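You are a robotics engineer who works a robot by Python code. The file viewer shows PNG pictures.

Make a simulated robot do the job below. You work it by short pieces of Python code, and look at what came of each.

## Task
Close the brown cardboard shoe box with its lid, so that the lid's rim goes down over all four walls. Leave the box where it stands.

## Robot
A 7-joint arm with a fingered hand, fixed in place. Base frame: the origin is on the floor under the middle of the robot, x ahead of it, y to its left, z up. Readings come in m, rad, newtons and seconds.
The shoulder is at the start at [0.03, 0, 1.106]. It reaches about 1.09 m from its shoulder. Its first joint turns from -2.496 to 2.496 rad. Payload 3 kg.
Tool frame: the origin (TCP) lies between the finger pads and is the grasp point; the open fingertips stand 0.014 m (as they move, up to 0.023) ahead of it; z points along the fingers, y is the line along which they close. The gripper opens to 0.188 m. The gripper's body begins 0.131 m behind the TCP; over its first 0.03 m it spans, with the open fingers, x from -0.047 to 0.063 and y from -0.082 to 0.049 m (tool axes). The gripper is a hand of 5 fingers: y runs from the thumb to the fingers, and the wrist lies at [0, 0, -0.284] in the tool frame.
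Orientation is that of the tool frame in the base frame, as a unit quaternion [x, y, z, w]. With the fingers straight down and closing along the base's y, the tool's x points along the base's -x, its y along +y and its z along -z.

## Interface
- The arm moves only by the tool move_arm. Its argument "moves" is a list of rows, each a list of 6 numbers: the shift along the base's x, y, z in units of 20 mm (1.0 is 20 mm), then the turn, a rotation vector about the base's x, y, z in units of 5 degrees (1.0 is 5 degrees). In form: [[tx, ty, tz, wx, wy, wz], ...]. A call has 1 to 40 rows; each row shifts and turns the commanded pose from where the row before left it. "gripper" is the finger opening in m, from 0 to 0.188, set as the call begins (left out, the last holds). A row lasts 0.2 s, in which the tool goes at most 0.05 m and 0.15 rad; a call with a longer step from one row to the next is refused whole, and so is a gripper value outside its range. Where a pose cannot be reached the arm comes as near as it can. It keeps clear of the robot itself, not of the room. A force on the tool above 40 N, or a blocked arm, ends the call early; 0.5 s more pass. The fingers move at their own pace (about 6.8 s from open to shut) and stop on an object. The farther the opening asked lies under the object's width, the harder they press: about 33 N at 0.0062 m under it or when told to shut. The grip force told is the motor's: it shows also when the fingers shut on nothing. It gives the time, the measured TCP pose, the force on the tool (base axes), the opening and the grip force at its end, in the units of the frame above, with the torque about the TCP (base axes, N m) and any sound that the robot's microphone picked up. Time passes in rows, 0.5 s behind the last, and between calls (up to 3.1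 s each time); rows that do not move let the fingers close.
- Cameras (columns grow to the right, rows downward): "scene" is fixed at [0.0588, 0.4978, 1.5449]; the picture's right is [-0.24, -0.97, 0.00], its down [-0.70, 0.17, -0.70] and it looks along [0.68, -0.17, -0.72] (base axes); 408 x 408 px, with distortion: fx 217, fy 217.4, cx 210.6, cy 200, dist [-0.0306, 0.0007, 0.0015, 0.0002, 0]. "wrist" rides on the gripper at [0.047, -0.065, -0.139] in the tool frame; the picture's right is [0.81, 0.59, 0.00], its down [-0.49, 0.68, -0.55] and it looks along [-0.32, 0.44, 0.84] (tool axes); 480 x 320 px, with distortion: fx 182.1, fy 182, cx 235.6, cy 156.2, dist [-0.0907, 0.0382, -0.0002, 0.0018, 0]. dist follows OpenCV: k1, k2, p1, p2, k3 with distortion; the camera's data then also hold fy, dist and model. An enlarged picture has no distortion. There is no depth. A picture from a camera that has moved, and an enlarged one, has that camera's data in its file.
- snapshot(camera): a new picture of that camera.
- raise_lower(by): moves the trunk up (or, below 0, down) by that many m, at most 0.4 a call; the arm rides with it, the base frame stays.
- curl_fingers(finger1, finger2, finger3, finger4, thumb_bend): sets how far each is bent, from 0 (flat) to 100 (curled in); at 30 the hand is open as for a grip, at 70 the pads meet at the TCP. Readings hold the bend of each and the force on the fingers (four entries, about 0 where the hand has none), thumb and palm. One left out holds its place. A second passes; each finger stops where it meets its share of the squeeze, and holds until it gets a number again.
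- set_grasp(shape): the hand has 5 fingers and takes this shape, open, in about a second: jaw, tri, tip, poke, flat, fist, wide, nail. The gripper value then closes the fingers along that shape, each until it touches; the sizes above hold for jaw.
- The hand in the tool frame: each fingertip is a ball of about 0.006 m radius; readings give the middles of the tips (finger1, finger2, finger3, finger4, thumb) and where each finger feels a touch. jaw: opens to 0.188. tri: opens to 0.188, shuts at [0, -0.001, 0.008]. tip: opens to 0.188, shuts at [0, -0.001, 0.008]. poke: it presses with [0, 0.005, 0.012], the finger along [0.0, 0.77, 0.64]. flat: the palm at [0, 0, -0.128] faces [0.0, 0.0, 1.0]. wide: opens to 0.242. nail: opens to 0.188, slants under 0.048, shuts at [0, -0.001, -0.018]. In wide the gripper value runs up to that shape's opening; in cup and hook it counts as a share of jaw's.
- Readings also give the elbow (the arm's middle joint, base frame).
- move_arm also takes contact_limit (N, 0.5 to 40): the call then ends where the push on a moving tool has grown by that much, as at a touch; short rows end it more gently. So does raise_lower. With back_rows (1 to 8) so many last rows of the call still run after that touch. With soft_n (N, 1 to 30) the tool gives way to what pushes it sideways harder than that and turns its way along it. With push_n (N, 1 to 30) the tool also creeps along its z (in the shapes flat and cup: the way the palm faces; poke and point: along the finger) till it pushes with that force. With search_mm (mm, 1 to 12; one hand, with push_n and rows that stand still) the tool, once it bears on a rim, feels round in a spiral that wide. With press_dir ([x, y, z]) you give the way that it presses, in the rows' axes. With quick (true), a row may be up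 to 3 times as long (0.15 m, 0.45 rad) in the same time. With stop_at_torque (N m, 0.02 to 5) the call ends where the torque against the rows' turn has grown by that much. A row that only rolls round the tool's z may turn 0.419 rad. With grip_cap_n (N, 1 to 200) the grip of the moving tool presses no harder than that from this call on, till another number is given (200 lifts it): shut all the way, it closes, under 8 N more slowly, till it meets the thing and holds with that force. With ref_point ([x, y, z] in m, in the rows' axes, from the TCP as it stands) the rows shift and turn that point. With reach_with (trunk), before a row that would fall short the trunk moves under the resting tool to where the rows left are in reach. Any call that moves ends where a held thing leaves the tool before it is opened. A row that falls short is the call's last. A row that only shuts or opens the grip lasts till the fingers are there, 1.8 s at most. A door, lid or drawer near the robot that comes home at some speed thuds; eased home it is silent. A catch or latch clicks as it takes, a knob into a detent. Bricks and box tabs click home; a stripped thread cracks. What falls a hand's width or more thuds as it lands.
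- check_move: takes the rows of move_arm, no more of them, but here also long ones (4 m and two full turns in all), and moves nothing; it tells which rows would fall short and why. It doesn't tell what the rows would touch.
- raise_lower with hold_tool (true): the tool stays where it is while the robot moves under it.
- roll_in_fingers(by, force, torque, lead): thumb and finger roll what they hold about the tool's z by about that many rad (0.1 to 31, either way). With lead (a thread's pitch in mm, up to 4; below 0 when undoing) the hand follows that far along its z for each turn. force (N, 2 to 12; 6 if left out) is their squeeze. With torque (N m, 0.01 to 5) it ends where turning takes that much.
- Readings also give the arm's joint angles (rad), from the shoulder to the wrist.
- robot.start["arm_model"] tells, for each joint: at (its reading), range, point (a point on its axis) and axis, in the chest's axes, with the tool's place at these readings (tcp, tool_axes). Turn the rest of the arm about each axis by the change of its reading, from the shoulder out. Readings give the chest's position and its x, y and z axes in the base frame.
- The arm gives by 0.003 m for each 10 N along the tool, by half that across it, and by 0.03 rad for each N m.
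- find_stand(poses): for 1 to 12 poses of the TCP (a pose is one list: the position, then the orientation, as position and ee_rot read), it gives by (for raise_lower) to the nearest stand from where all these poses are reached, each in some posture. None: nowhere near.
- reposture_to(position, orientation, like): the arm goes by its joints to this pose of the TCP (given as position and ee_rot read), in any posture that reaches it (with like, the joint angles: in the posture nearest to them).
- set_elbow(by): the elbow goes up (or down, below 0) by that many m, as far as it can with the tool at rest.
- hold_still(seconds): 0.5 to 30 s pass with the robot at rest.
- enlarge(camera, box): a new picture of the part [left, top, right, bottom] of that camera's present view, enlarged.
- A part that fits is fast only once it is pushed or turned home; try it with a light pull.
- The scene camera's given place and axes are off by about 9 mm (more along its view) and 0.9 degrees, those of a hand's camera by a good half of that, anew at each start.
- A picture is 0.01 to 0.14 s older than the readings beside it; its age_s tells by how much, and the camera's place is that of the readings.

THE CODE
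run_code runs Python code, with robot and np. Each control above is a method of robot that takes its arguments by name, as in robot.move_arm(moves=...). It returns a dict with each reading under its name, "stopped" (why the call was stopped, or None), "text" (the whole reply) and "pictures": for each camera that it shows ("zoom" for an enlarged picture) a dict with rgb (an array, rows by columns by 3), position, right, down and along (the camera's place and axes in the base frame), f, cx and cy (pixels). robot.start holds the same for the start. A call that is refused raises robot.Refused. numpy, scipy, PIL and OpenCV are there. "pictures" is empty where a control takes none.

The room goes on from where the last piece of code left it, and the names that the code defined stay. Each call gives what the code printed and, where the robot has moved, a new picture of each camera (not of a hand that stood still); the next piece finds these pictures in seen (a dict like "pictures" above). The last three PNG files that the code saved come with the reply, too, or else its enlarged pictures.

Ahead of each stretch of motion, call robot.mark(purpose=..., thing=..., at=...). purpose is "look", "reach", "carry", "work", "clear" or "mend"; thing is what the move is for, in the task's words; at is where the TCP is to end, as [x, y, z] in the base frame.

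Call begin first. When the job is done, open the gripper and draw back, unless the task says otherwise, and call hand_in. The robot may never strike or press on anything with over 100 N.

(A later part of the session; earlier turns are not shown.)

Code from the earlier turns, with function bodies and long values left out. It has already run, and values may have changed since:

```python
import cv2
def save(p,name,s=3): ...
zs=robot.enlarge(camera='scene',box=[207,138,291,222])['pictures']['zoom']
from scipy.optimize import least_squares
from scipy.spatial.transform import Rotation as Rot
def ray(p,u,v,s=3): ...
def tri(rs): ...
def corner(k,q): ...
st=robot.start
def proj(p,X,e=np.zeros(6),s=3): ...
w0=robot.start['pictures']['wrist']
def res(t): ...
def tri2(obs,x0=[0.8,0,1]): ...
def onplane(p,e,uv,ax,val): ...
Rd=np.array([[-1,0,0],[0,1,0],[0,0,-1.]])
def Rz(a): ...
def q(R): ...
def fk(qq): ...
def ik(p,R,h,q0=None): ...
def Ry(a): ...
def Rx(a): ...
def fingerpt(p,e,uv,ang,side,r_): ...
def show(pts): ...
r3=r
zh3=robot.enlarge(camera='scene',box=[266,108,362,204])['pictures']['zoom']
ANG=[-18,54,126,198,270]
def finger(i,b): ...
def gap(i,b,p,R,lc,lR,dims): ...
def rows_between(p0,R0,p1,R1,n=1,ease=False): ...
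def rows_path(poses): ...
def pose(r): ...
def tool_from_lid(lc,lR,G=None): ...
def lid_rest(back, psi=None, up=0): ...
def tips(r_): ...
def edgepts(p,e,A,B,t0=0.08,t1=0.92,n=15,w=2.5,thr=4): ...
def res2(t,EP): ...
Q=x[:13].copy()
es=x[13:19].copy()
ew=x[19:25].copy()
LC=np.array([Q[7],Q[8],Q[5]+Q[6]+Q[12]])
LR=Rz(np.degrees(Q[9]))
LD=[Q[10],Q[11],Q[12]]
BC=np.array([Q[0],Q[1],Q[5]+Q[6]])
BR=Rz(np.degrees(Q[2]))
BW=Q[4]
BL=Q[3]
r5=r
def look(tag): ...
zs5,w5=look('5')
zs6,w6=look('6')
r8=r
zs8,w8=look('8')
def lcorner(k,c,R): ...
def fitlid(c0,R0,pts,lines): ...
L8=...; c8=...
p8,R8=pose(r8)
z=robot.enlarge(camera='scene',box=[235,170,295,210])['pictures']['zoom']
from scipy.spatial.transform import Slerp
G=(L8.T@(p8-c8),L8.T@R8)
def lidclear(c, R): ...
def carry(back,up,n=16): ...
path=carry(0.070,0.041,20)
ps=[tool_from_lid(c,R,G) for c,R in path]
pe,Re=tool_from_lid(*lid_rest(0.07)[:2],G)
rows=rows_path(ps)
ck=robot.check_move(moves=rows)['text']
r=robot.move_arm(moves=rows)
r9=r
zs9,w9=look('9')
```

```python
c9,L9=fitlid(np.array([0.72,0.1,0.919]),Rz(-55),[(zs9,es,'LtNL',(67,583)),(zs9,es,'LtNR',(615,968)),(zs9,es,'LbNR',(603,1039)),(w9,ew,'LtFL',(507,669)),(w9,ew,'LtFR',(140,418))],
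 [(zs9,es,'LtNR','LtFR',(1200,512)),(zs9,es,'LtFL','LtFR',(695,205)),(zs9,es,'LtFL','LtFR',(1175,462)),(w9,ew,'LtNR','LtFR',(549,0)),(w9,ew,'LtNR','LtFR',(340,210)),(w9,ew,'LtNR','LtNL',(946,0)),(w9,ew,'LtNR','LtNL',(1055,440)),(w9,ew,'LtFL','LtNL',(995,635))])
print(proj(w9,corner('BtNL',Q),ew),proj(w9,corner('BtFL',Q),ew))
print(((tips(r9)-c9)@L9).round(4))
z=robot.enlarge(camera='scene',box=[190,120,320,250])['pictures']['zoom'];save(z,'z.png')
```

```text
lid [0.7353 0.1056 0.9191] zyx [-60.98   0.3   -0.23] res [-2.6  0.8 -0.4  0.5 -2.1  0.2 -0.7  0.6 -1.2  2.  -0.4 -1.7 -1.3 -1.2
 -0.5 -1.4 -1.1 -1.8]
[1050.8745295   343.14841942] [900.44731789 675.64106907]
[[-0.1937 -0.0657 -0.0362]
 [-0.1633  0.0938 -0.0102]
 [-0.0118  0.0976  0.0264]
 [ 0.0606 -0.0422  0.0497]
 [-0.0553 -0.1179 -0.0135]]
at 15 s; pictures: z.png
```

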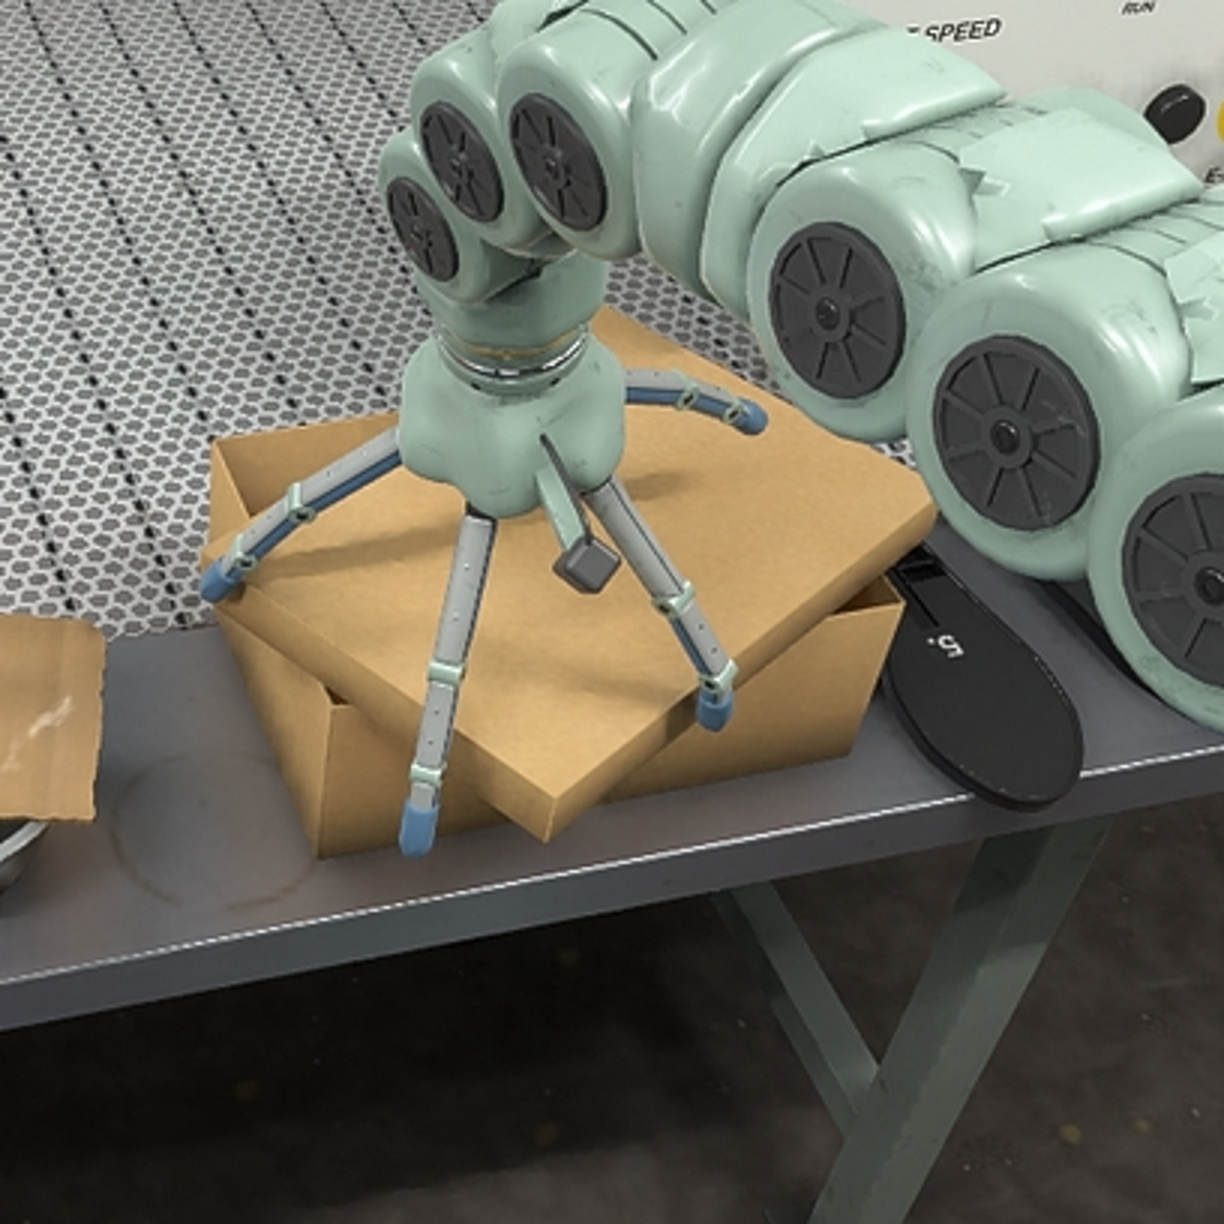

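```python
def shift(a,b,box):
    l,t,r_,bt=box
    A=cv2.cvtColor(a['rgb'].astype(np.uint8),cv2.COLOR_RGB2LAB)[...,2].astype(np.float32);B=cv2.cvtColor(b['rgb'].astype(np.uint8),cv2.COLOR_RGB2LAB)[...,2].astype(np.float32)
    w=np.eye(2,3,dtype=np.float32)
    _,w=cv2.findTransformECC(A[t:bt,l:r_],B[t:bt,l:r_],w,cv2.MOTION_TRANSLATION,(3,100,1e-6),None,3);return w[:,2].round(2)
for n,z in (('5',zs5),('6',zs6),('8',zs8),('9',zs9)): print(n,shift(zs,z,(55,315,115,370)),shift(zs,z,(15,125,50,160)))
from scipy.optimize import minimize
def R2(a): return np.array([[np.cos(a),-np.sin(a)],[np.sin(a),np.cos(a)]])
def rect(a,b): return np.array([[a,b],[a,-b],[-a,-b],[-a,b],[a,b]])
def supports(c,th):
    A=rect(LD[0]/2-.001,LD[1]/2-.001)@R2(th).T+c;B=rect(BW/2-.001,BL/2-.001);o=[]
    for i in range(4):
        for j in range(4):
            M=np.c_[A[i+1]-A[i],B[j]-B[j+1]]
            if abs(np.linalg.det(M))<1e-9:continue
            s=np.linalg.solve(M,B[j]-A[i])
            if (s>=0).all() and (s<=1).all():o.append(A[i]+s[0]*(A[i+1]-A[i])-c)
    o=np.array(o)
    from scipy.optimize import nnls
    n,_=nnls(np.r_[1e3*np.r_[np.ones((1,len(o))),o.T],np.eye(len(o))],np.r_[1e3,0,0,np.zeros(len(o))])
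    return o,n,np.linalg.norm(n@o)
def twist(c,th,pt,f):
    o,n,_=supports(c,th);w=np.r_[f,(pt[0]*f[1]-pt[1]*f[0])/0.15]
    def D(t): return n@np.sqrt((t[0]-t[2]/0.15*o[:,1])**2+(t[1]+t[2]/0.15*o[:,0])**2+1e-6)
    s=minimize(D,w/(w@w),constraints={'type':'eq','fun':lambda t:t@w-1});return s.x*[1,1,1/0.15],s.fun
c0=((c9-BC)@BR)[:2];th0=np.radians(-61)-Q[2]
print(supports(c0,th0))
for bias in (0,15,25,32,40):
    c_=c0.copy();th=th0;print('bias',bias)
    for k in range(27):
        pt=R2(th)@[-0.14,-0.11];f=R2(th+np.radians(bias))@[0,1]
        t,F_=twist(c_,th,pt,f)
        if k%5==0:print('  d',round(np.degrees(th)+90,1),c_.round(4),(c_+pt).round(4),'F',round(F_,2),'tip',round(supports(c_,th)[2],4))
        c_+=t[:2]/-t[2]*np.radians(1);th-=np.radians(1)
```

```text
5 [-0.09  0.14] [-0.14 -0.1 ]
6 [-0.11  0.15] [-0.2  -0.09]
8 [-0.6   0.26] [-0.65  0.05]
9 [-0.31  0.19] [-0.21 -0.08]
(array([[ 0.13966728, -0.10005212],
       [ 0.04903554, -0.14846245],
       [-0.04388918, -0.14846245],
       [-0.06574342, -0.10754789],
       [-0.06574342,  0.13953805],
       [-0.05254255,  0.14658921],
       [ 0.13966728, -0.03084916],
       [ 0.04488976,  0.14658921]]), array([0.08215381, 0.10845981, 0.13790489, 0.1468688 , 0.1591822 ,
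       0.15535062, 0.08560251, 0.12447722]), np.float64(3.207650519747034e-07))
bias 0
  d 28.1 [-0.037   0.0009] [-0.1999  0.0726] F 0.63 tip 0.0
  d 23.1 [-0.0239  0.0048] [-0.18    0.0904] F 0.64 tip 0.0
  d 18.1 [-0.0105  0.0074] [-0.1586  0.1063] F 0.64 tip 0.0
  d 13.1 [0.0031 0.0089] [-0.1358  0.1203] F 0.64 tip 0.0
  d 8.1 [0.0169 0.0093] [-0.1117  0.1324] F 0.55 tip 0.0379
  d 3.1 [0.0297 0.0163] [-0.0878  0.1502] F 0.56 tip 0.0231
bias 15
  d 28.1 [-0.037   0.0009] [-0.1999  0.0726] F 0.6 tip 0.0
  d 23.1 [-0.026   0.0083] [-0.1821  0.0939] F 0.6 tip 0.0
  d 18.1 [-0.015  0.015] [-0.1631  0.1139] F 0.62 tip 0.0
  d 13.1 [-0.004  0.017] [-0.1428  0.1284] F 0.62 tip 0.0
  d 8.1 [0.0079 0.0187] [-0.1208  0.1418] F 0.65 tip 0.0
  d 3.1 [0.0208 0.0254] [-0.0966  0.1593] F 0.51 tip 0.0217
bias 25
  d 28.1 [-0.037   0.0009] [-0.1999  0.0726] F 0.59 tip 0.0
  d 23.1 [-0.0279  0.0111] [-0.184   0.0967] F 0.59 tip 0.0
  d 18.1 [-0.0183  0.0172] [-0.1663  0.1161] F 0.62 tip 0.0
  d 13.1 [-0.0087  0.0218] [-0.1476  0.1332] F 0.62 tip 0.0
  d 8.1 [0.0002 0.0265] [-0.1285  0.1496] F 0.58 tip 0.0
  d 3.1 [0.0117 0.034 ] [-0.1057  0.1678] F 0.5 tip 0.0237
bias 32
  d 28.1 [-0.037   0.0009] [-0.1999  0.0726] F 0.59 tip 0.0
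  d 23.1 [-0.0284  0.0119] [-0.1846  0.0975] F 0.63 tip 0.0
  d 18.1 [-0.0206  0.019 ] [-0.1686  0.1179] F 0.63 tip 0.0
  d 13.1 [-0.012   0.0254] [-0.1509  0.1368] F 0.63 tip 0.0
  d 8.1 [-0.0053  0.0316] [-0.1339  0.1547] F 0.6 tip 0.0
  d 3.1 [0.0023 0.0367] [-0.1151  0.1706] F 0.4 tip 0.1019
bias 40
  d 28.1 [-0.037   0.0009] [-0.1999  0.0726] F 0.59 tip 0.0
  d 23.1 [-0.0299  0.0121] [-0.186   0.0977] F 0.63 tip 0.0
  d 18.1 [-0.0243  0.0212] [-0.1724  0.1201] F 0.64 tip 0.0
  d 13.1 [-0.0183  0.0297] [-0.1571  0.1411] F 0.63 tip 0.0
  d 8.1 [-0.0114  0.0378] [-0.14    0.1609] F 0.63 tip 0.0071
  d 3.1 [-0.0029  0.0466] [-0.1203  0.1804] F 0.64 tip 0.0194
at 15 s; pictures: none, as the robot has not moved
```

```python
show([fingerpt(zh3,es,uv,270,sd,r3) for uv,sd in [((990,509),0.008),((1025,601),0.007)]]+[np.array([0.1264,-0.0129])])
show([fingerpt(zh3,es,uv,-18,sd,r3) for uv,sd in [((969,726),0.008),((1008,907),0.007),((1045,1032),0)]])
show([fingerpt(zs5,es,uv,126,sd,r5) for uv,sd in [((447,443),0.008),((323,518),0.007),((238,561),0)]])
show([fingerpt(zs5,es,uv,270,sd,r5) for uv,sd in [((1000,378),0.008),((1032,424),0.007)]]+[np.array([0.1264,-0.0129])])
show([fingerpt(zs8,es,uv,126,sd,r8) for uv,sd in [((472,381),0.008),((357,465),0.007),((278,515),0)]])
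def finger(i,b):
    a0=np.array([47.6,38.2,38.2]) if i<4 else np.array([47.6,44,3.5]); a1=np.array([35.2,18,9])
    a=np.radians(a0+(a1-a0)*b/30);L=[0.070,0.048,0.036]
    rr=0.039+np.r_[0,np.cumsum(L*np.sin(a))];zz=-0.1305+np.r_[0,np.cumsum(L*np.cos(a))]
    t=np.radians(ANG[i]);return np.c_[rr*np.cos(t),rr*np.sin(t),zz]
print(finger(4,0).round(4),finger(4,12).round(4),finger(4,16).round(4))
```

```text
[[0.09, -0.0847], [0.1222, -0.0493], [0.1264, -0.0129]] [0.0479 0.0366] [42.2  6.6]
[[0.0914, -0.0834], [0.1213, -0.0458], [0.1427, -0.0163]] [0.048  0.0365] [38.5 36. ]
[[0.0918, -0.0865], [0.1222, -0.048], [0.1441, -0.017]] [0.0491 0.0379] [38.3 35.2]
[[0.0919, -0.085], [0.1228, -0.0496], [0.1264, -0.0129]] [0.0471 0.0368] [41.1  5.6]
[[0.0874, -0.079], [0.1138, -0.0386], [0.1328, -0.006]] [0.0482 0.0378] [33.2 30.1]
[[-0.     -0.039  -0.1305]
 [-0.     -0.0907 -0.0833]
 [-0.     -0.124  -0.0488]
 [-0.     -0.1262 -0.0128]] [[-0.     -0.039  -0.1305]
 [-0.     -0.0864 -0.079 ]
 [-0.     -0.113  -0.039 ]
 [-0.     -0.1166 -0.0032]] [[-0.     -0.039  -0.1305]
 [-0.     -0.0849 -0.0777]
 [-0.     -0.109  -0.0361]
 [-0.     -0.113  -0.0004]]
at 15 s; pictures: none, as the robot has not moved
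```

```python
def finger(i,b):
    a0=np.array([48.3,38.4,36.5]) if i<4 else np.array([48.3,41.5,5.5]); a1=np.array([35.2,18,9])
    a=np.radians(a0+(a1-a0)*b/30);L=[0.070,0.048,0.036]
    rr=0.039+np.r_[0,np.cumsum(L*np.sin(a))];zz=-0.1305+np.r_[0,np.cumsum(L*np.cos(a))]
    t=np.radians(ANG[i]);return np.c_[rr*np.cos(t),rr*np.sin(t),zz]
from scipy.optimize import brentq
c9l=np.array([c9[0],c9[1],LC[2]]);L9l=Rz(-61.0)
def solve_grasp(roll,depth3,clear4,g12=0.001):
    def mk(t): return (t[:3],Ry(-t[3]*100)@Rx(roll)@Rz(t[4]*100)@Rd)
    I=np.eye(3);O=np.zeros(3)
    def f(t):
        p,R=mk(t);b=t[5]*100
        f3=finger(2,b)[-1]@R.T+p;th=finger(4,0)[-1]@R.T+p
        return [gap(4,0,p,R,O,I,LD)-0.002,gap(2,b,p,R,O,I,LD),f3[2]+depth3,gap(3,0,p,R,O,I,LD)-clear4,min(gap(0,0,p,R,O,I,LD),gap(1,0,p,R,O,I,LD))-g12,f3[0]-th[0]-0.006]
    s=least_squares(f,[-0.07,0,-0.03,0.12,0.18,0.12]);p,R=mk(s.x)
    print('roll',roll,s.x.round(4),round(s.cost,8),'wrist',(p-0.284*R[:,2]).round(3))
    print('   ',[(finger(i,b)[-1]@R.T+p).round(3).tolist() for i,b in((0,0),(1,0),(2,s.x[5]*100),(3,0),(4,0))],[round(gap(i,0,p,R,O,I,LD),4) for i in range(5)])
    pw,Rw=tool_from_lid(c9l,L9l,(p,R));w=pw-0.284*Rw[:,2];print('    radial',np.hypot(w[0]-0.03,w[1]).round(4),pw.round(4))
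    return p,R
p9,R9=pose(r9)
for roll in (5,6.5,8):
    G2=solve_grasp(roll,0.014,0.003)
    pw,Rw=tool_from_lid(c9l,L9l,G2)
    print(robot.check_move(moves=rows_between(p9,R9,pw,Rw,6))['text'].split('\n')[0])
```

```text
roll 5 [-0.0646  0.0047 -0.0418  0.1416  0.158   0.0969] 7.4e-07 wrist [-0.134 -0.02   0.232]
    [[-0.182, -0.076, -0.061], [-0.179, 0.091, -0.045], [-0.026, 0.125, -0.013], [0.069, -0.002, 0.009], [-0.032, -0.118, -0.032]] [np.float64(0.001), np.float64(0.0028), np.float64(0.012), np.float64(0.0028), np.float64(0.0014)]
    radial 0.6582 [0.708  0.1644 0.8775]
every row is in reach
roll 6.5 [-0.0648  0.006  -0.0401  0.1354  0.1543  0.1223] 5.61e-06 wrist [-0.131 -0.026  0.234]
    [[-0.182, -0.074, -0.06], [-0.179, 0.092, -0.04], [-0.026, 0.123, -0.012], [0.07, -0.002, 0.009], [-0.032, -0.117, -0.034]] [np.float64(0.001), np.float64(0.004), np.float64(0.015), np.float64(0.0028), np.float64(0.0002)]
    radial 0.6528 [0.7091 0.1651 0.8792]
every row is in reach
roll 8 [-0.0649  0.0072 -0.0387  0.1291  0.1503  0.1475] 1.545e-05 wrist [-0.128 -0.032  0.235]
    [[-0.183, -0.072, -0.059], [-0.179, 0.093, -0.035], [-0.026, 0.12, -0.011], [0.07, -0.003, 0.009], [-0.032, -0.116, -0.036]] [np.float64(0.001), np.float64(0.0051), np.float64(0.0177), np.float64(0.0024), np.float64(-0.001)]
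    radial 0.6473 [0.7101 0.1658 0.8806]
every row is in reach
at 15 s; pictures: scene, wrist
```

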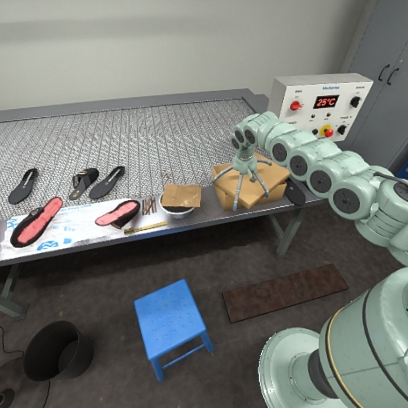

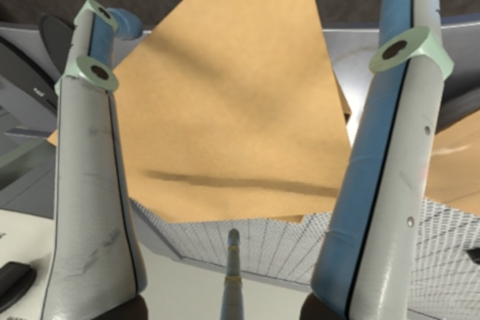

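```python
G2=(np.array([-0.0645,0.0042,-0.0405]),Ry(-13.8)@Rx(5.3)@Rz(16.0)@Rd)
pw,Rw=tool_from_lid(c9l,L9l,G2)
sl=Slerp([0,1],Rot.from_matrix([R9,Rw]));ps=[]
for u in np.linspace(0,1,10):
    s=u*u*(3-2*u);a=1-(1-s)**1.6;b=s**1.5
    p=p9+(pw-p9)*[a,a,b];R=sl(a).as_matrix();ps.append((p,R))
    print([float(round(gap(i,0,p,R,c9l,L9l,LD),4)) for i in range(5)])
rows=rows_path(ps);print(robot.check_move(moves=rows)['text'])
```

```text
[0.0236, 0.0027, 0.0372, 0.0432, 0.0194]
[0.023, 0.0034, 0.0365, 0.0428, 0.0186]
[0.0211, 0.005, 0.0344, 0.0408, 0.0163]
[0.0181, 0.0066, 0.0309, 0.0369, 0.0132]
[0.0143, 0.0077, 0.0269, 0.0311, 0.0098]
[0.0102, 0.0077, 0.0232, 0.0241, 0.0066]
[0.0064, 0.0068, 0.0201, 0.0166, 0.0041]
[0.0034, 0.0054, 0.0167, 0.0099, 0.0026]
[0.0015, 0.004, 0.0139, 0.0051, 0.002]
[0.0009, 0.0035, 0.0127, 0.0033, 0.0019]
every row is in reach
fingertips at the last pose, as now bent (base frame): [[0.582, 0.225, 0.86], [0.727, 0.302, 0.876], [0.828, 0.186, 0.904], [0.767, 0.042, 0.931], [0.631, 0.084, 0.878]]
at 15 s; pictures: scene, wrist
```

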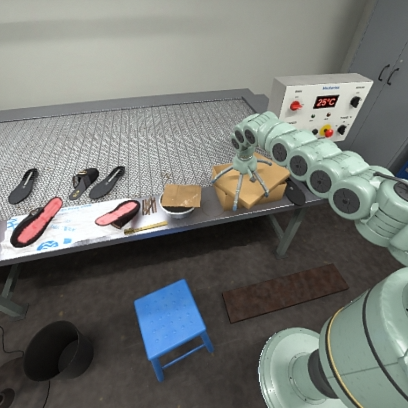

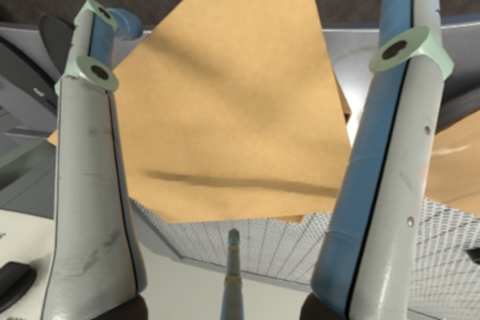

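```python
robot.mark(purpose='mend',thing='lid of the shoe box',at=[float(v) for v in pw.round(3)])
r=robot.curl_fingers(finger1=0,finger2=0,finger3=0,thumb_bend=0)
print(r['fingertips'])
r=robot.move_arm(moves=rows,contact_limit=3);print(r['text']);r10=r
print(pw,np.round(q(Rw),3))
zs10,w10=look('10')
p10,R10=pose(r10)
print([float(round(gap(i,0,p10,R10,c9l,L9l,LD),4)) for i in range(5)])
```

```text
[[0.1357, -0.0442, -0.0173], [0.0844, 0.1158, -0.0165], [-0.0807, 0.1112, -0.0122], [-0.1358, -0.0442, -0.0169], [-0.0004, -0.1396, -0.0161]]
time: 18.5
position: [0.7075, 0.1628, 0.8779]
ee_rot: [0.374, 0.919, -0.041, 0.123]
contact_force: [-1.3, -0.2, -1.4]
ft_torque: [0.04, -0.2, 0.01]
opening: 0.1515
finger_force: 0.0
shape: fingers
bend: [0.0, 0.0, 0.0, 0.0, 3.0]
finger forces: [0.0, 0.0, 0.0, 0.1, 0.1, 0.0]
fingertips: [[0.1357, -0.0442, -0.0173], [0.0844, 0.1158, -0.0165], [-0.0841, 0.1163, -0.0171], [-0.1358, -0.0442, -0.0169], [0.0001, -0.1407, -0.0175]]
joint angles: [-0.368, 0.572, 0.01, -0.042, -0.225, 0.489, -0.44]
elbow: [0.4521, 0.1568, 1.224]
joints allow a turn about the tool's z of: [3.491, -2.443]
trunk travel left (down, up): [-0.214, 0.276]
chest position: [-0.0015, 0.0005, 1.1836]
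chest axes: [[1.0, 0.0002, 0.0004], [-0.0002, 1.0, -0.0001], [-0.0004, 0.0001, 1.0]]
[0.70768861 0.16405053 0.87881816] [ 0.374  0.918 -0.039  0.122]
[-0.0003, 0.0022, 0.0115, 0.0029, 0.0024]
at 18 s; pictures: scene, wrist, zs10.png, w10.png
```

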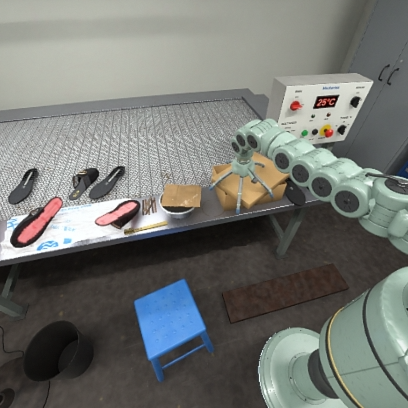

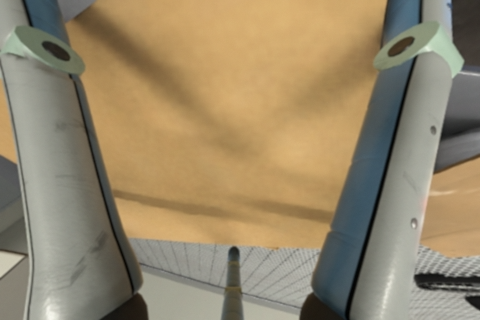

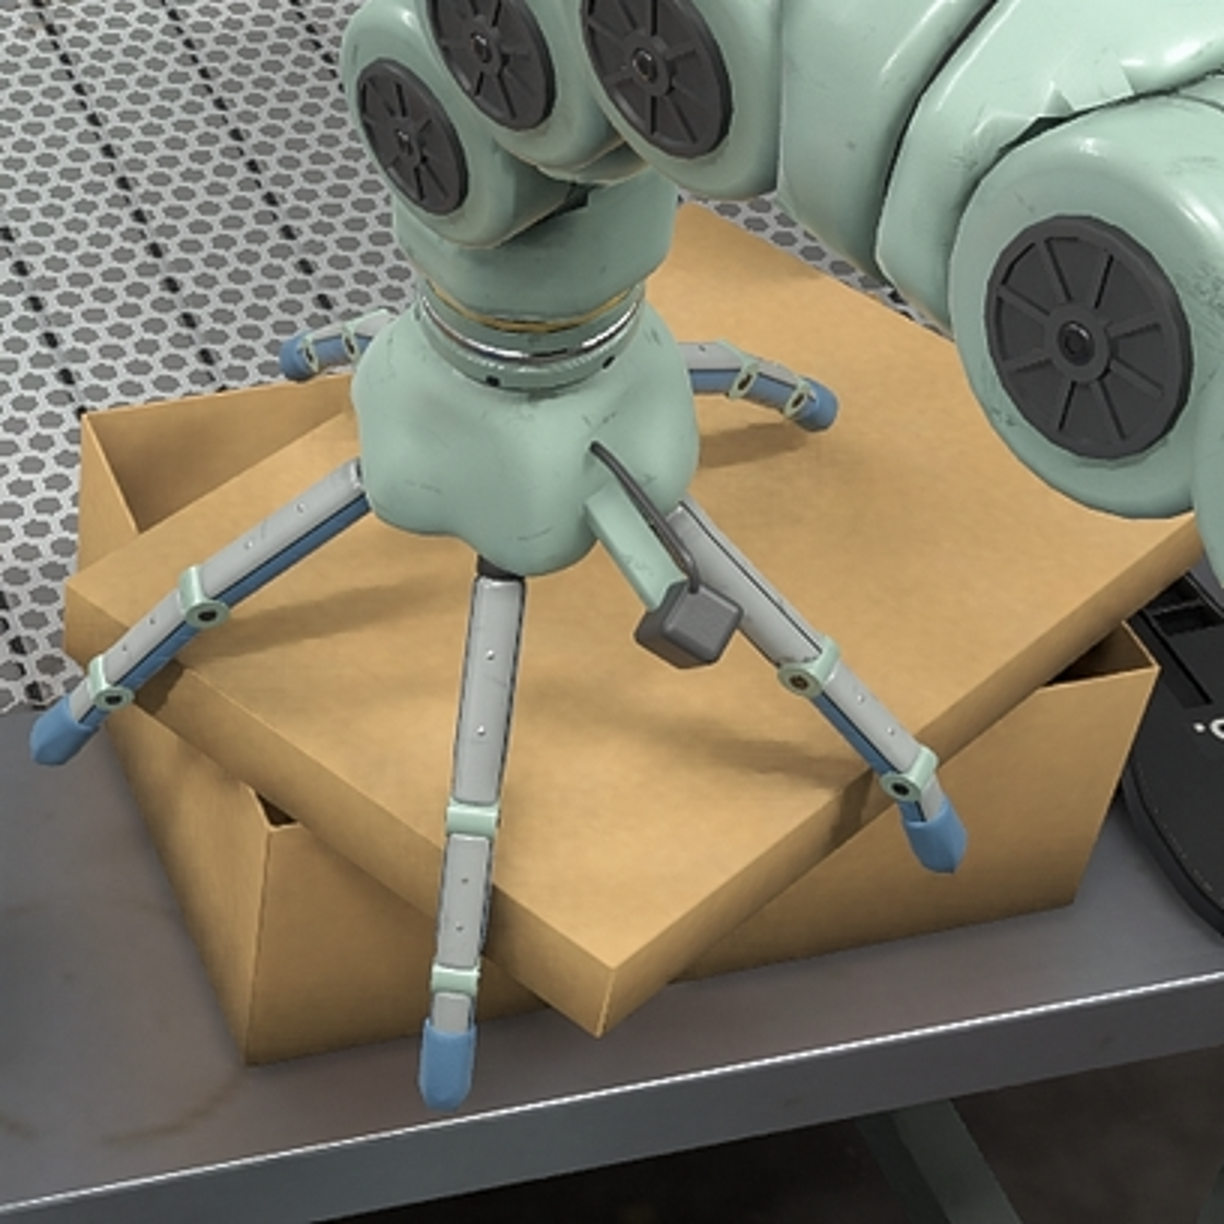

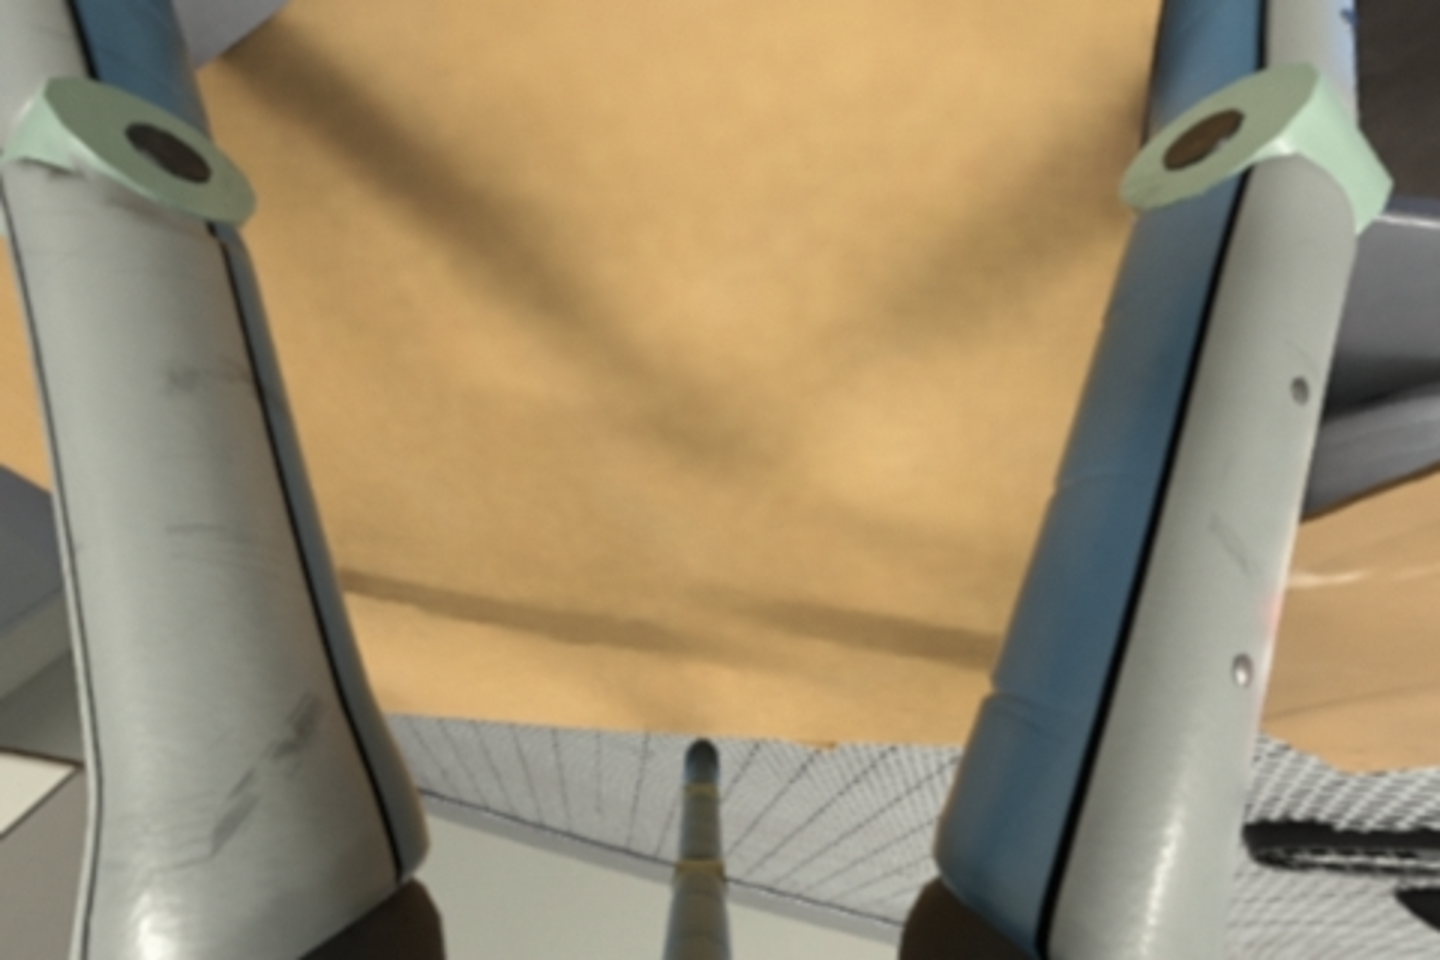

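```python
show([np.array([0.039,-0.1305])]+[fingerpt(zs9,es,uv,270,sd,r9) for uv,sd in [((786,676),0.008),((856,795),0.007)]]+[np.array([0.1099,0.0005])])
show([np.array([0.039,-0.1305])]+[fingerpt(zs10,es,uv,270,sd,r10) for uv,sd in [((799,682),0.008),((901,790),0.007)]]+[np.array([0.1407,-0.0175])])
r=robot.curl_fingers(finger3=20,thumb_bend=10);print(r['text']);r11=r
zs11,w11=look('11')
def touches(r_,c,R):
    p,Rt=pose(r_)
    for i,t in enumerate(r_.get('touch') or []):
        if t is not None and not isinstance(t,str): print('touch',i,((p+Rt@np.array(t)-c)@R).round(4))
    print('tips',((tips(r_)-c)@R).round(4).tolist())
touches(r11,c9l,L9l)
```

```text
[[0.039, -0.1305], [0.0871, -0.0833], [0.1127, -0.0424], [0.1099, 0.0005]] [0.0674 0.0483 0.043 ] [45.6 32.  -3.7]
[[0.039, -0.1305], [0.0924, -0.0911], [0.127, -0.0567], [0.1407, -0.0175]] [0.0664 0.0488 0.0415] [53.6 45.2 19.3]
time: 19.8
position: [0.7082, 0.1623, 0.8794]
ee_rot: [0.374, 0.918, -0.04, 0.125]
contact_force: [1.1, 0.4, 1.3]
mean force: [-0.32, -0.26, 1.26]
ft_torque: [-0.03, -0.09, 0.02]
opening: 0.147
finger_force: 2.0
shape: fingers
bend: [0.0, 0.0, 9.0, 0.0, 10.0]
finger forces: [0.0, 0.0, 2.4, 0.0, 1.0, 0.0]
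fingertips: [[0.1357, -0.0442, -0.0173], [0.0844, 0.1158, -0.0165], [-0.0768, 0.106, -0.0065], [-0.1358, -0.0442, -0.0169], [-0.0003, -0.1332, -0.0099]]
touch: [-, -, [-0.0718, 0.0963, -0.0195], -, [0.0002, -0.1121, -0.043]]
joint angles: [-0.372, 0.565, 0.012, -0.037, -0.227, 0.485, -0.438]
elbow: [0.4496, 0.1549, 1.2269]
trunk travel left (down, up): [-0.208, 0.282]
chest position: [-0.0012, 0.0003, 1.1838]
chest axes: [[1.0, 0.0, 0.0001], [0.0, 1.0, 0.0], [-0.0001, 0.0, 1.0]]
touch 2 [-0.0288  0.1138 -0.0005]
touch 4 [-0.0409 -0.1076 -0.0007]
tips [[-0.1798, -0.0774, -0.0593], [-0.1784, 0.0899, -0.0436], [-0.0239, 0.1257, -0.0116], [0.0717, -0.0028, 0.0107], [-0.0263, -0.1245, -0.033]]
at 20 s; pictures: scene, wrist, zs11.png, w11.png
```

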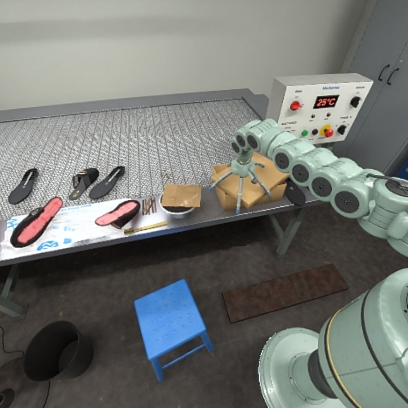

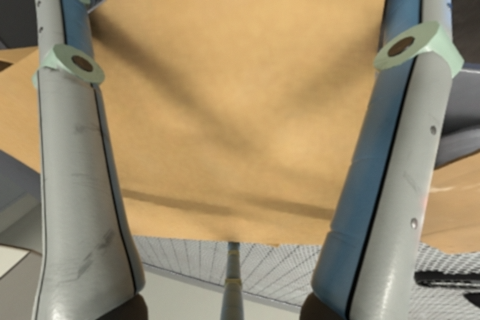

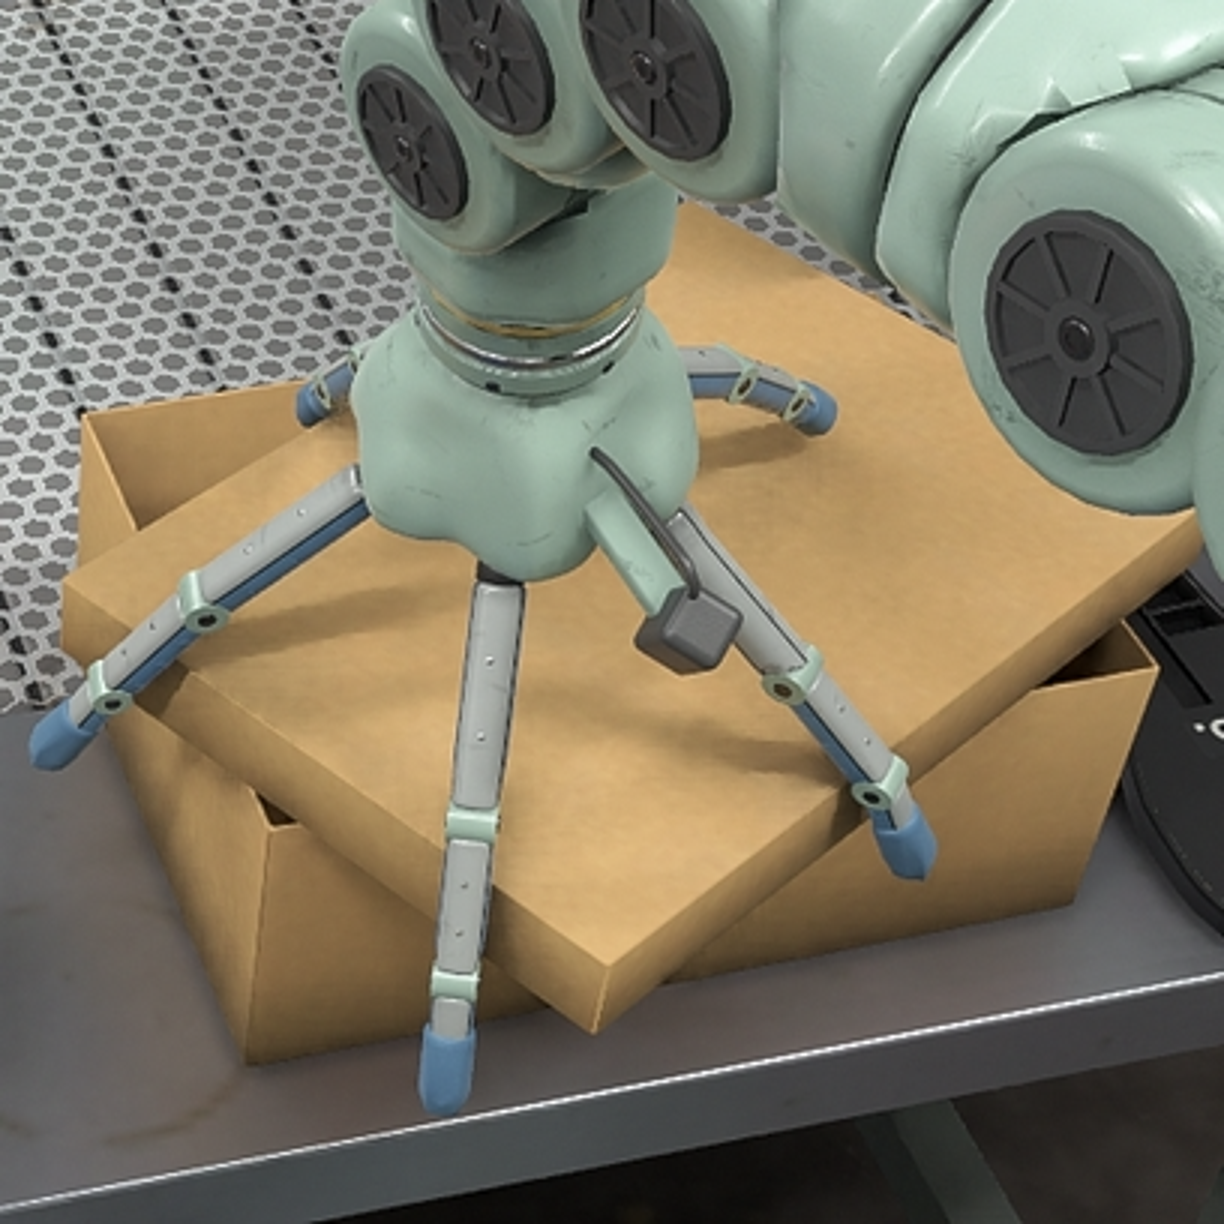

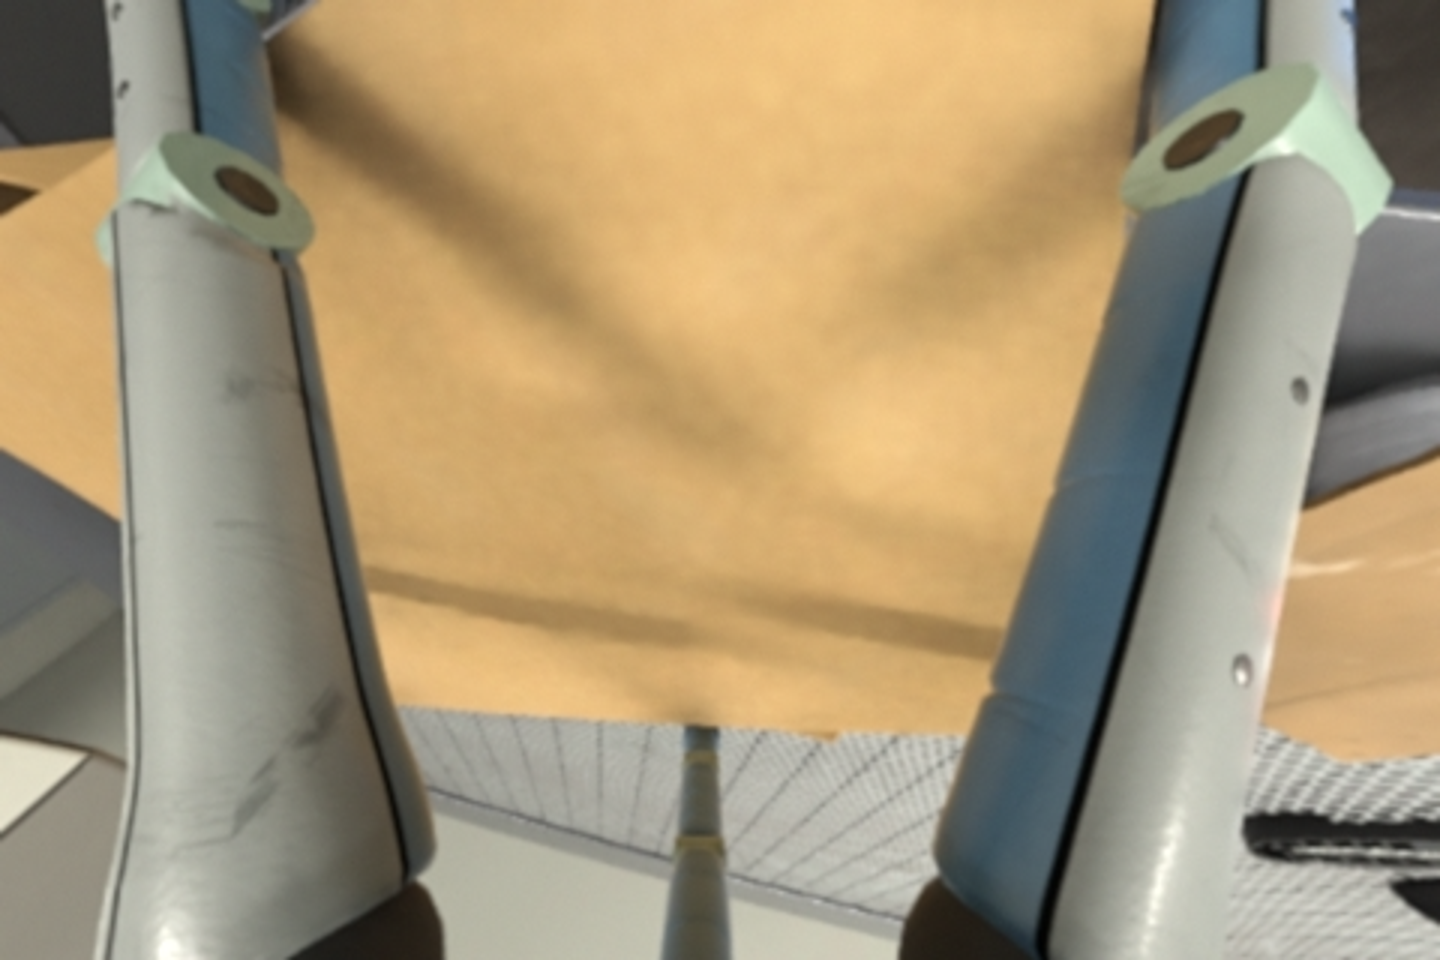

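```python
sn=robot.snapshot(camera='wrist');print(sn.keys());print(sn['text'])
# tool pose from the wrist camera's data
Rc0=np.array([w0['right'],w0['down'],w0['along']]).T;p0_,R0_=pose(st)
CamT=(R0_.T@(w0['position']-p0_),R0_.T@Rc0)
def pose_from_w(w):
    Rc=np.array([w['right'],w['down'],w['along']]).T;R=Rot.from_matrix(Rc@CamT[1].T).as_matrix()
    return w['position']-R@CamT[0],R
p11,R11=pose_from_w(w11);print(p11.round(4),np.round(q(R11),3))
c11,L11=fitlid(c9l,L9l,[(zs11,es,'LtNL',(63,580)),(zs11,es,'LtNR',(607,964)),(zs11,es,'LbNR',(595,1034))],
 [(zs11,es,'LtNR','LtFR',(1190,512)),(zs11,es,'LtFL','LtFR',(685,199)),(zs11,es,'LtFL','LtFR',(945,337)),(w11,ew,'LtNR','LtFR',(319,0)),(w11,ew,'LtNR','LtFR',(0,217)),(w11,ew,'LtFL','LtFR',(0,448)),(w11,ew,'LtFL','LtFR',(118,522)),(w11,ew,'LtFL','LtNL',(402,706)),(w11,ew,'LtFL','LtNL',(960,735))])
def lift_needed(c,R,m=0.003):
    B=rect(BW/2,BL/2);P_=np.concatenate([np.linspace(a,b,300) for a,b in zip(B[:-1],B[1:])])
    P_=np.c_[P_,np.zeros(len(P_))]@BR.T+BC
    l=(P_-c)@R
    inl=(np.abs(l[:,0])<LD[0]/2+m)&(np.abs(l[:,1])<LD[1]/2+m)
    inn=(np.abs(l[:,0])<LD[0]/2-0.002-m)&(np.abs(l[:,1])<LD[1]/2-0.002-m)
    need=np.where(inn,l[:,2]+0.002,l[:,2]+LD[2]);need[~inl]=-1
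    i=need.argmax();return need[i]/R[2,2],l[i]
def lidpose(d,back,e,psi,cl):
    R=BR@Rz(d-90)@Rx(psi);c=BC+BR@np.array([-back,e,0.015])
    for _ in range(2):
        n,l=lift_needed(c,R);c=c+[0,0,n]
    return c+[0,0,cl],R,l
G3=(L11.T@(p11-c11),L11.T@R11)
for kp in [(28,0.035,0.002,0.5,0.005),(24,0.054,0.008,1,0.005),(20,0.067,0.012,2,0.005),(16,0.070,0.010,6,0.005),(12,0.070,0.0075,9,0.005),(6,0.070,0.0036,10.5,0.005),(0,0.070,0,11,0.004)]:
    c,R,l=lidpose(*kp);p,Rt=tool_from_lid(c,R,G3);w=p-0.284*Rt[:,2]
    print(kp,c.round(4),l.round(3),'radial',np.hypot(w[0]-0.03,w[1]).round(4),w[2].round(3),(p+np.array(r11['fingertips'])[:2]@Rt.T).round(3).tolist())
```

```text
dict_keys(['stopped', 'text', 'taken', 'pictures'])
taken
[0.7066 0.1631 0.8788] [ 0.374  0.918 -0.04   0.126]
lid [0.7378 0.1049 0.9184] zyx [-61.2    0.19  -0.22] res [-0.7  0.1  1.5  0.2 -0.1  0.2 -1.9 -0.5 -1.2  0.5  0.2  1.8  0.5  0.6
 -0.8]
(28, 0.035, 0.002, 0.5, 0.005) [0.7372 0.1067 0.9253] [ 0.111 -0.113 -0.029] radial 0.6514 1.159 [[0.579, 0.228, 0.865], [0.725, 0.308, 0.882]]
(24, 0.054, 0.008, 1, 0.005) [0.7181 0.1124 0.9262] [ 0.123 -0.11  -0.029] radial 0.6424 1.16 [[0.569, 0.244, 0.865], [0.721, 0.314, 0.884]]
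(20, 0.067, 0.012, 2, 0.005) [0.7051 0.1162 0.9263] [ 0.15  -0.058 -0.029] radial 0.6369 1.159 [[0.567, 0.259, 0.864], [0.722, 0.317, 0.886]]
(16, 0.07, 0.01, 6, 0.005) [0.7021 0.1141 0.9299] [ 0.15  -0.055 -0.029] radial 0.6268 1.16 [[0.578, 0.267, 0.862], [0.736, 0.314, 0.896]]
(12, 0.07, 0.0075, 9, 0.005) [0.7021 0.1116 0.9317] [ 0.15  -0.05  -0.029] radial 0.624 1.159 [[0.593, 0.274, 0.86], [0.751, 0.31, 0.902]]
(6, 0.07, 0.0036, 10.5, 0.005) [0.7022 0.1078 0.9299] [ 0.15  -0.033 -0.029] radial 0.6321 1.155 [[0.612, 0.281, 0.856], [0.773, 0.299, 0.903]]
(0, 0.07, 0, 11, 0.004) [0.7023 0.1042 0.9028] [ 0.129 -0.035 -0.002] radial 0.6448 1.127 [[0.632, 0.286, 0.828], [0.793, 0.287, 0.877]]
at 20 s; pictures: none, as the robot has not moved
```

```python
from scipy.interpolate import PchipInterpolator
def lidpose(d,back,e,psi,cl,m=0.001):
    R=BR@Rz(d-90)@Rx(psi);c=BC+BR@np.array([-back,e,0.015])
    for _ in range(2):
        n,l=lift_needed(c,R,m);c=c+[0,0,n]
    return c+[0,0,cl],R,l
K=np.array([(27.9,.0345,.0005,0.3),(24,.052,.004,.5),(20,.066,.006,.7),(16,.073,.005,1.2),(12,.076,.003,2.2),(8,.077,.0017,3.8)])
ip=PchipInterpolator(-K[:,0],K[:,1:])
G3=(Rz(-61.2).T@(p11-c11),Rz(-61.2).T@R11)
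ps=[(p11,R11),(p11+[-0.001,0,0.003],R11)]
for u in np.linspace(0,1,13)[1:]:
    s=u*u*(3-2*u);d=27.9+(8-27.9)*s
    c,R,l=lidpose(d,*ip(-d),0.0045);p,Rt=tool_from_lid(c,R,G3);w=p-0.284*Rt[:,2];ps.append((p,Rt))
    print(round(d,1),c.round(4),np.hypot(w[0]-0.03,w[1]).round(4))
rows=rows_path(ps)
ck=robot.check_move(moves=rows)['text'];print(ck)
assert ck.startswith('every')
pe,Re=tool_from_lid(*lidpose(0,0.07,0,11,0)[:2],G3)
robot.mark(purpose='carry',thing='lid of the shoe box',at=[float(v) for v in pe.round(3)])
r=robot.move_arm(moves=rows);print(r['text']);r12=r
print(ps[-1][0],np.round(q(ps[-1][1]),3));cplan=(c,R)
zs12,w12=look('12')
```

```text
27.5 [0.7358 0.1056 0.9244] 0.6525
26.4 [0.7306 0.1066 0.9245] 0.6502
24.8 [0.7234 0.1079 0.9247] 0.6472
22.7 [0.7152 0.1092 0.9241] 0.6442
20.4 [0.7072 0.1102 0.9242] 0.6421
18.0 [0.7019 0.1098 0.9243] 0.6418
15.5 [0.6987 0.1089 0.9244] 0.6428
13.2 [0.6968 0.1076 0.9244] 0.6439
11.1 [0.6959 0.1067 0.9243] 0.6451
9.5 [0.6954 0.1061 0.924 ] 0.6459
8.4 [0.6953 0.1058 0.9238] 0.6463
8.0 [0.6952 0.1057 0.9237] 0.6465
every row is in reach
fingertips at the last pose, as now bent (base frame): [[0.592, 0.274, 0.861], [0.757, 0.299, 0.889], [0.814, 0.151, 0.923], [0.701, 0.036, 0.936], [0.568, 0.115, 0.884]]
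time: 21.4
position: [0.6847, 0.1721, 0.8868]
ee_rot: [0.433, 0.892, -0.041, 0.126]
contact_force: [-0.3, -0.3, 1.7]
ft_torque: [-0.02, -0.03, 0.05]
opening: 0.1461
finger_force: 1.9
shape: fingers
bend: [0.0, 0.0, 13.0, 0.0, 8.0]
finger forces: [0.1, 0.0, 1.7, 0.1, 1.0, 0.1]
fingertips: [[0.1357, -0.0442, -0.0173], [0.0844, 0.1158, -0.0165], [-0.0739, 0.1021, -0.004], [-0.1358, -0.0442, -0.0169], [0.0, -0.1318, -0.0088]]
touch: [-, -, [-0.0697, 0.0944, -0.013], -, [-0.0008, -0.115, -0.0377]]
joint angles: [-0.436, 0.513, 0.037, 0.049, -0.253, 0.435, -0.25]
elbow: [0.4405, 0.1689, 1.2651]
joints allow a turn about the tool's z of: [3.316, -2.793]
trunk travel left (down, up): [-0.208, 0.282]
chest position: [-0.0012, 0.0003, 1.1838]
chest axes: [[1.0, 0.0, 0.0001], [0.0, 1.0, 0.0], [-0.0001, 0.0, 1.0]]
stopped in row 7: the held thing left the tool; the commanded pose is now the measured one
[0.68832732 0.17143761 0.88425036] [ 0.529  0.836 -0.04   0.141]
at 21 s; pictures: scene, wrist, zs12.png, w12.png
```

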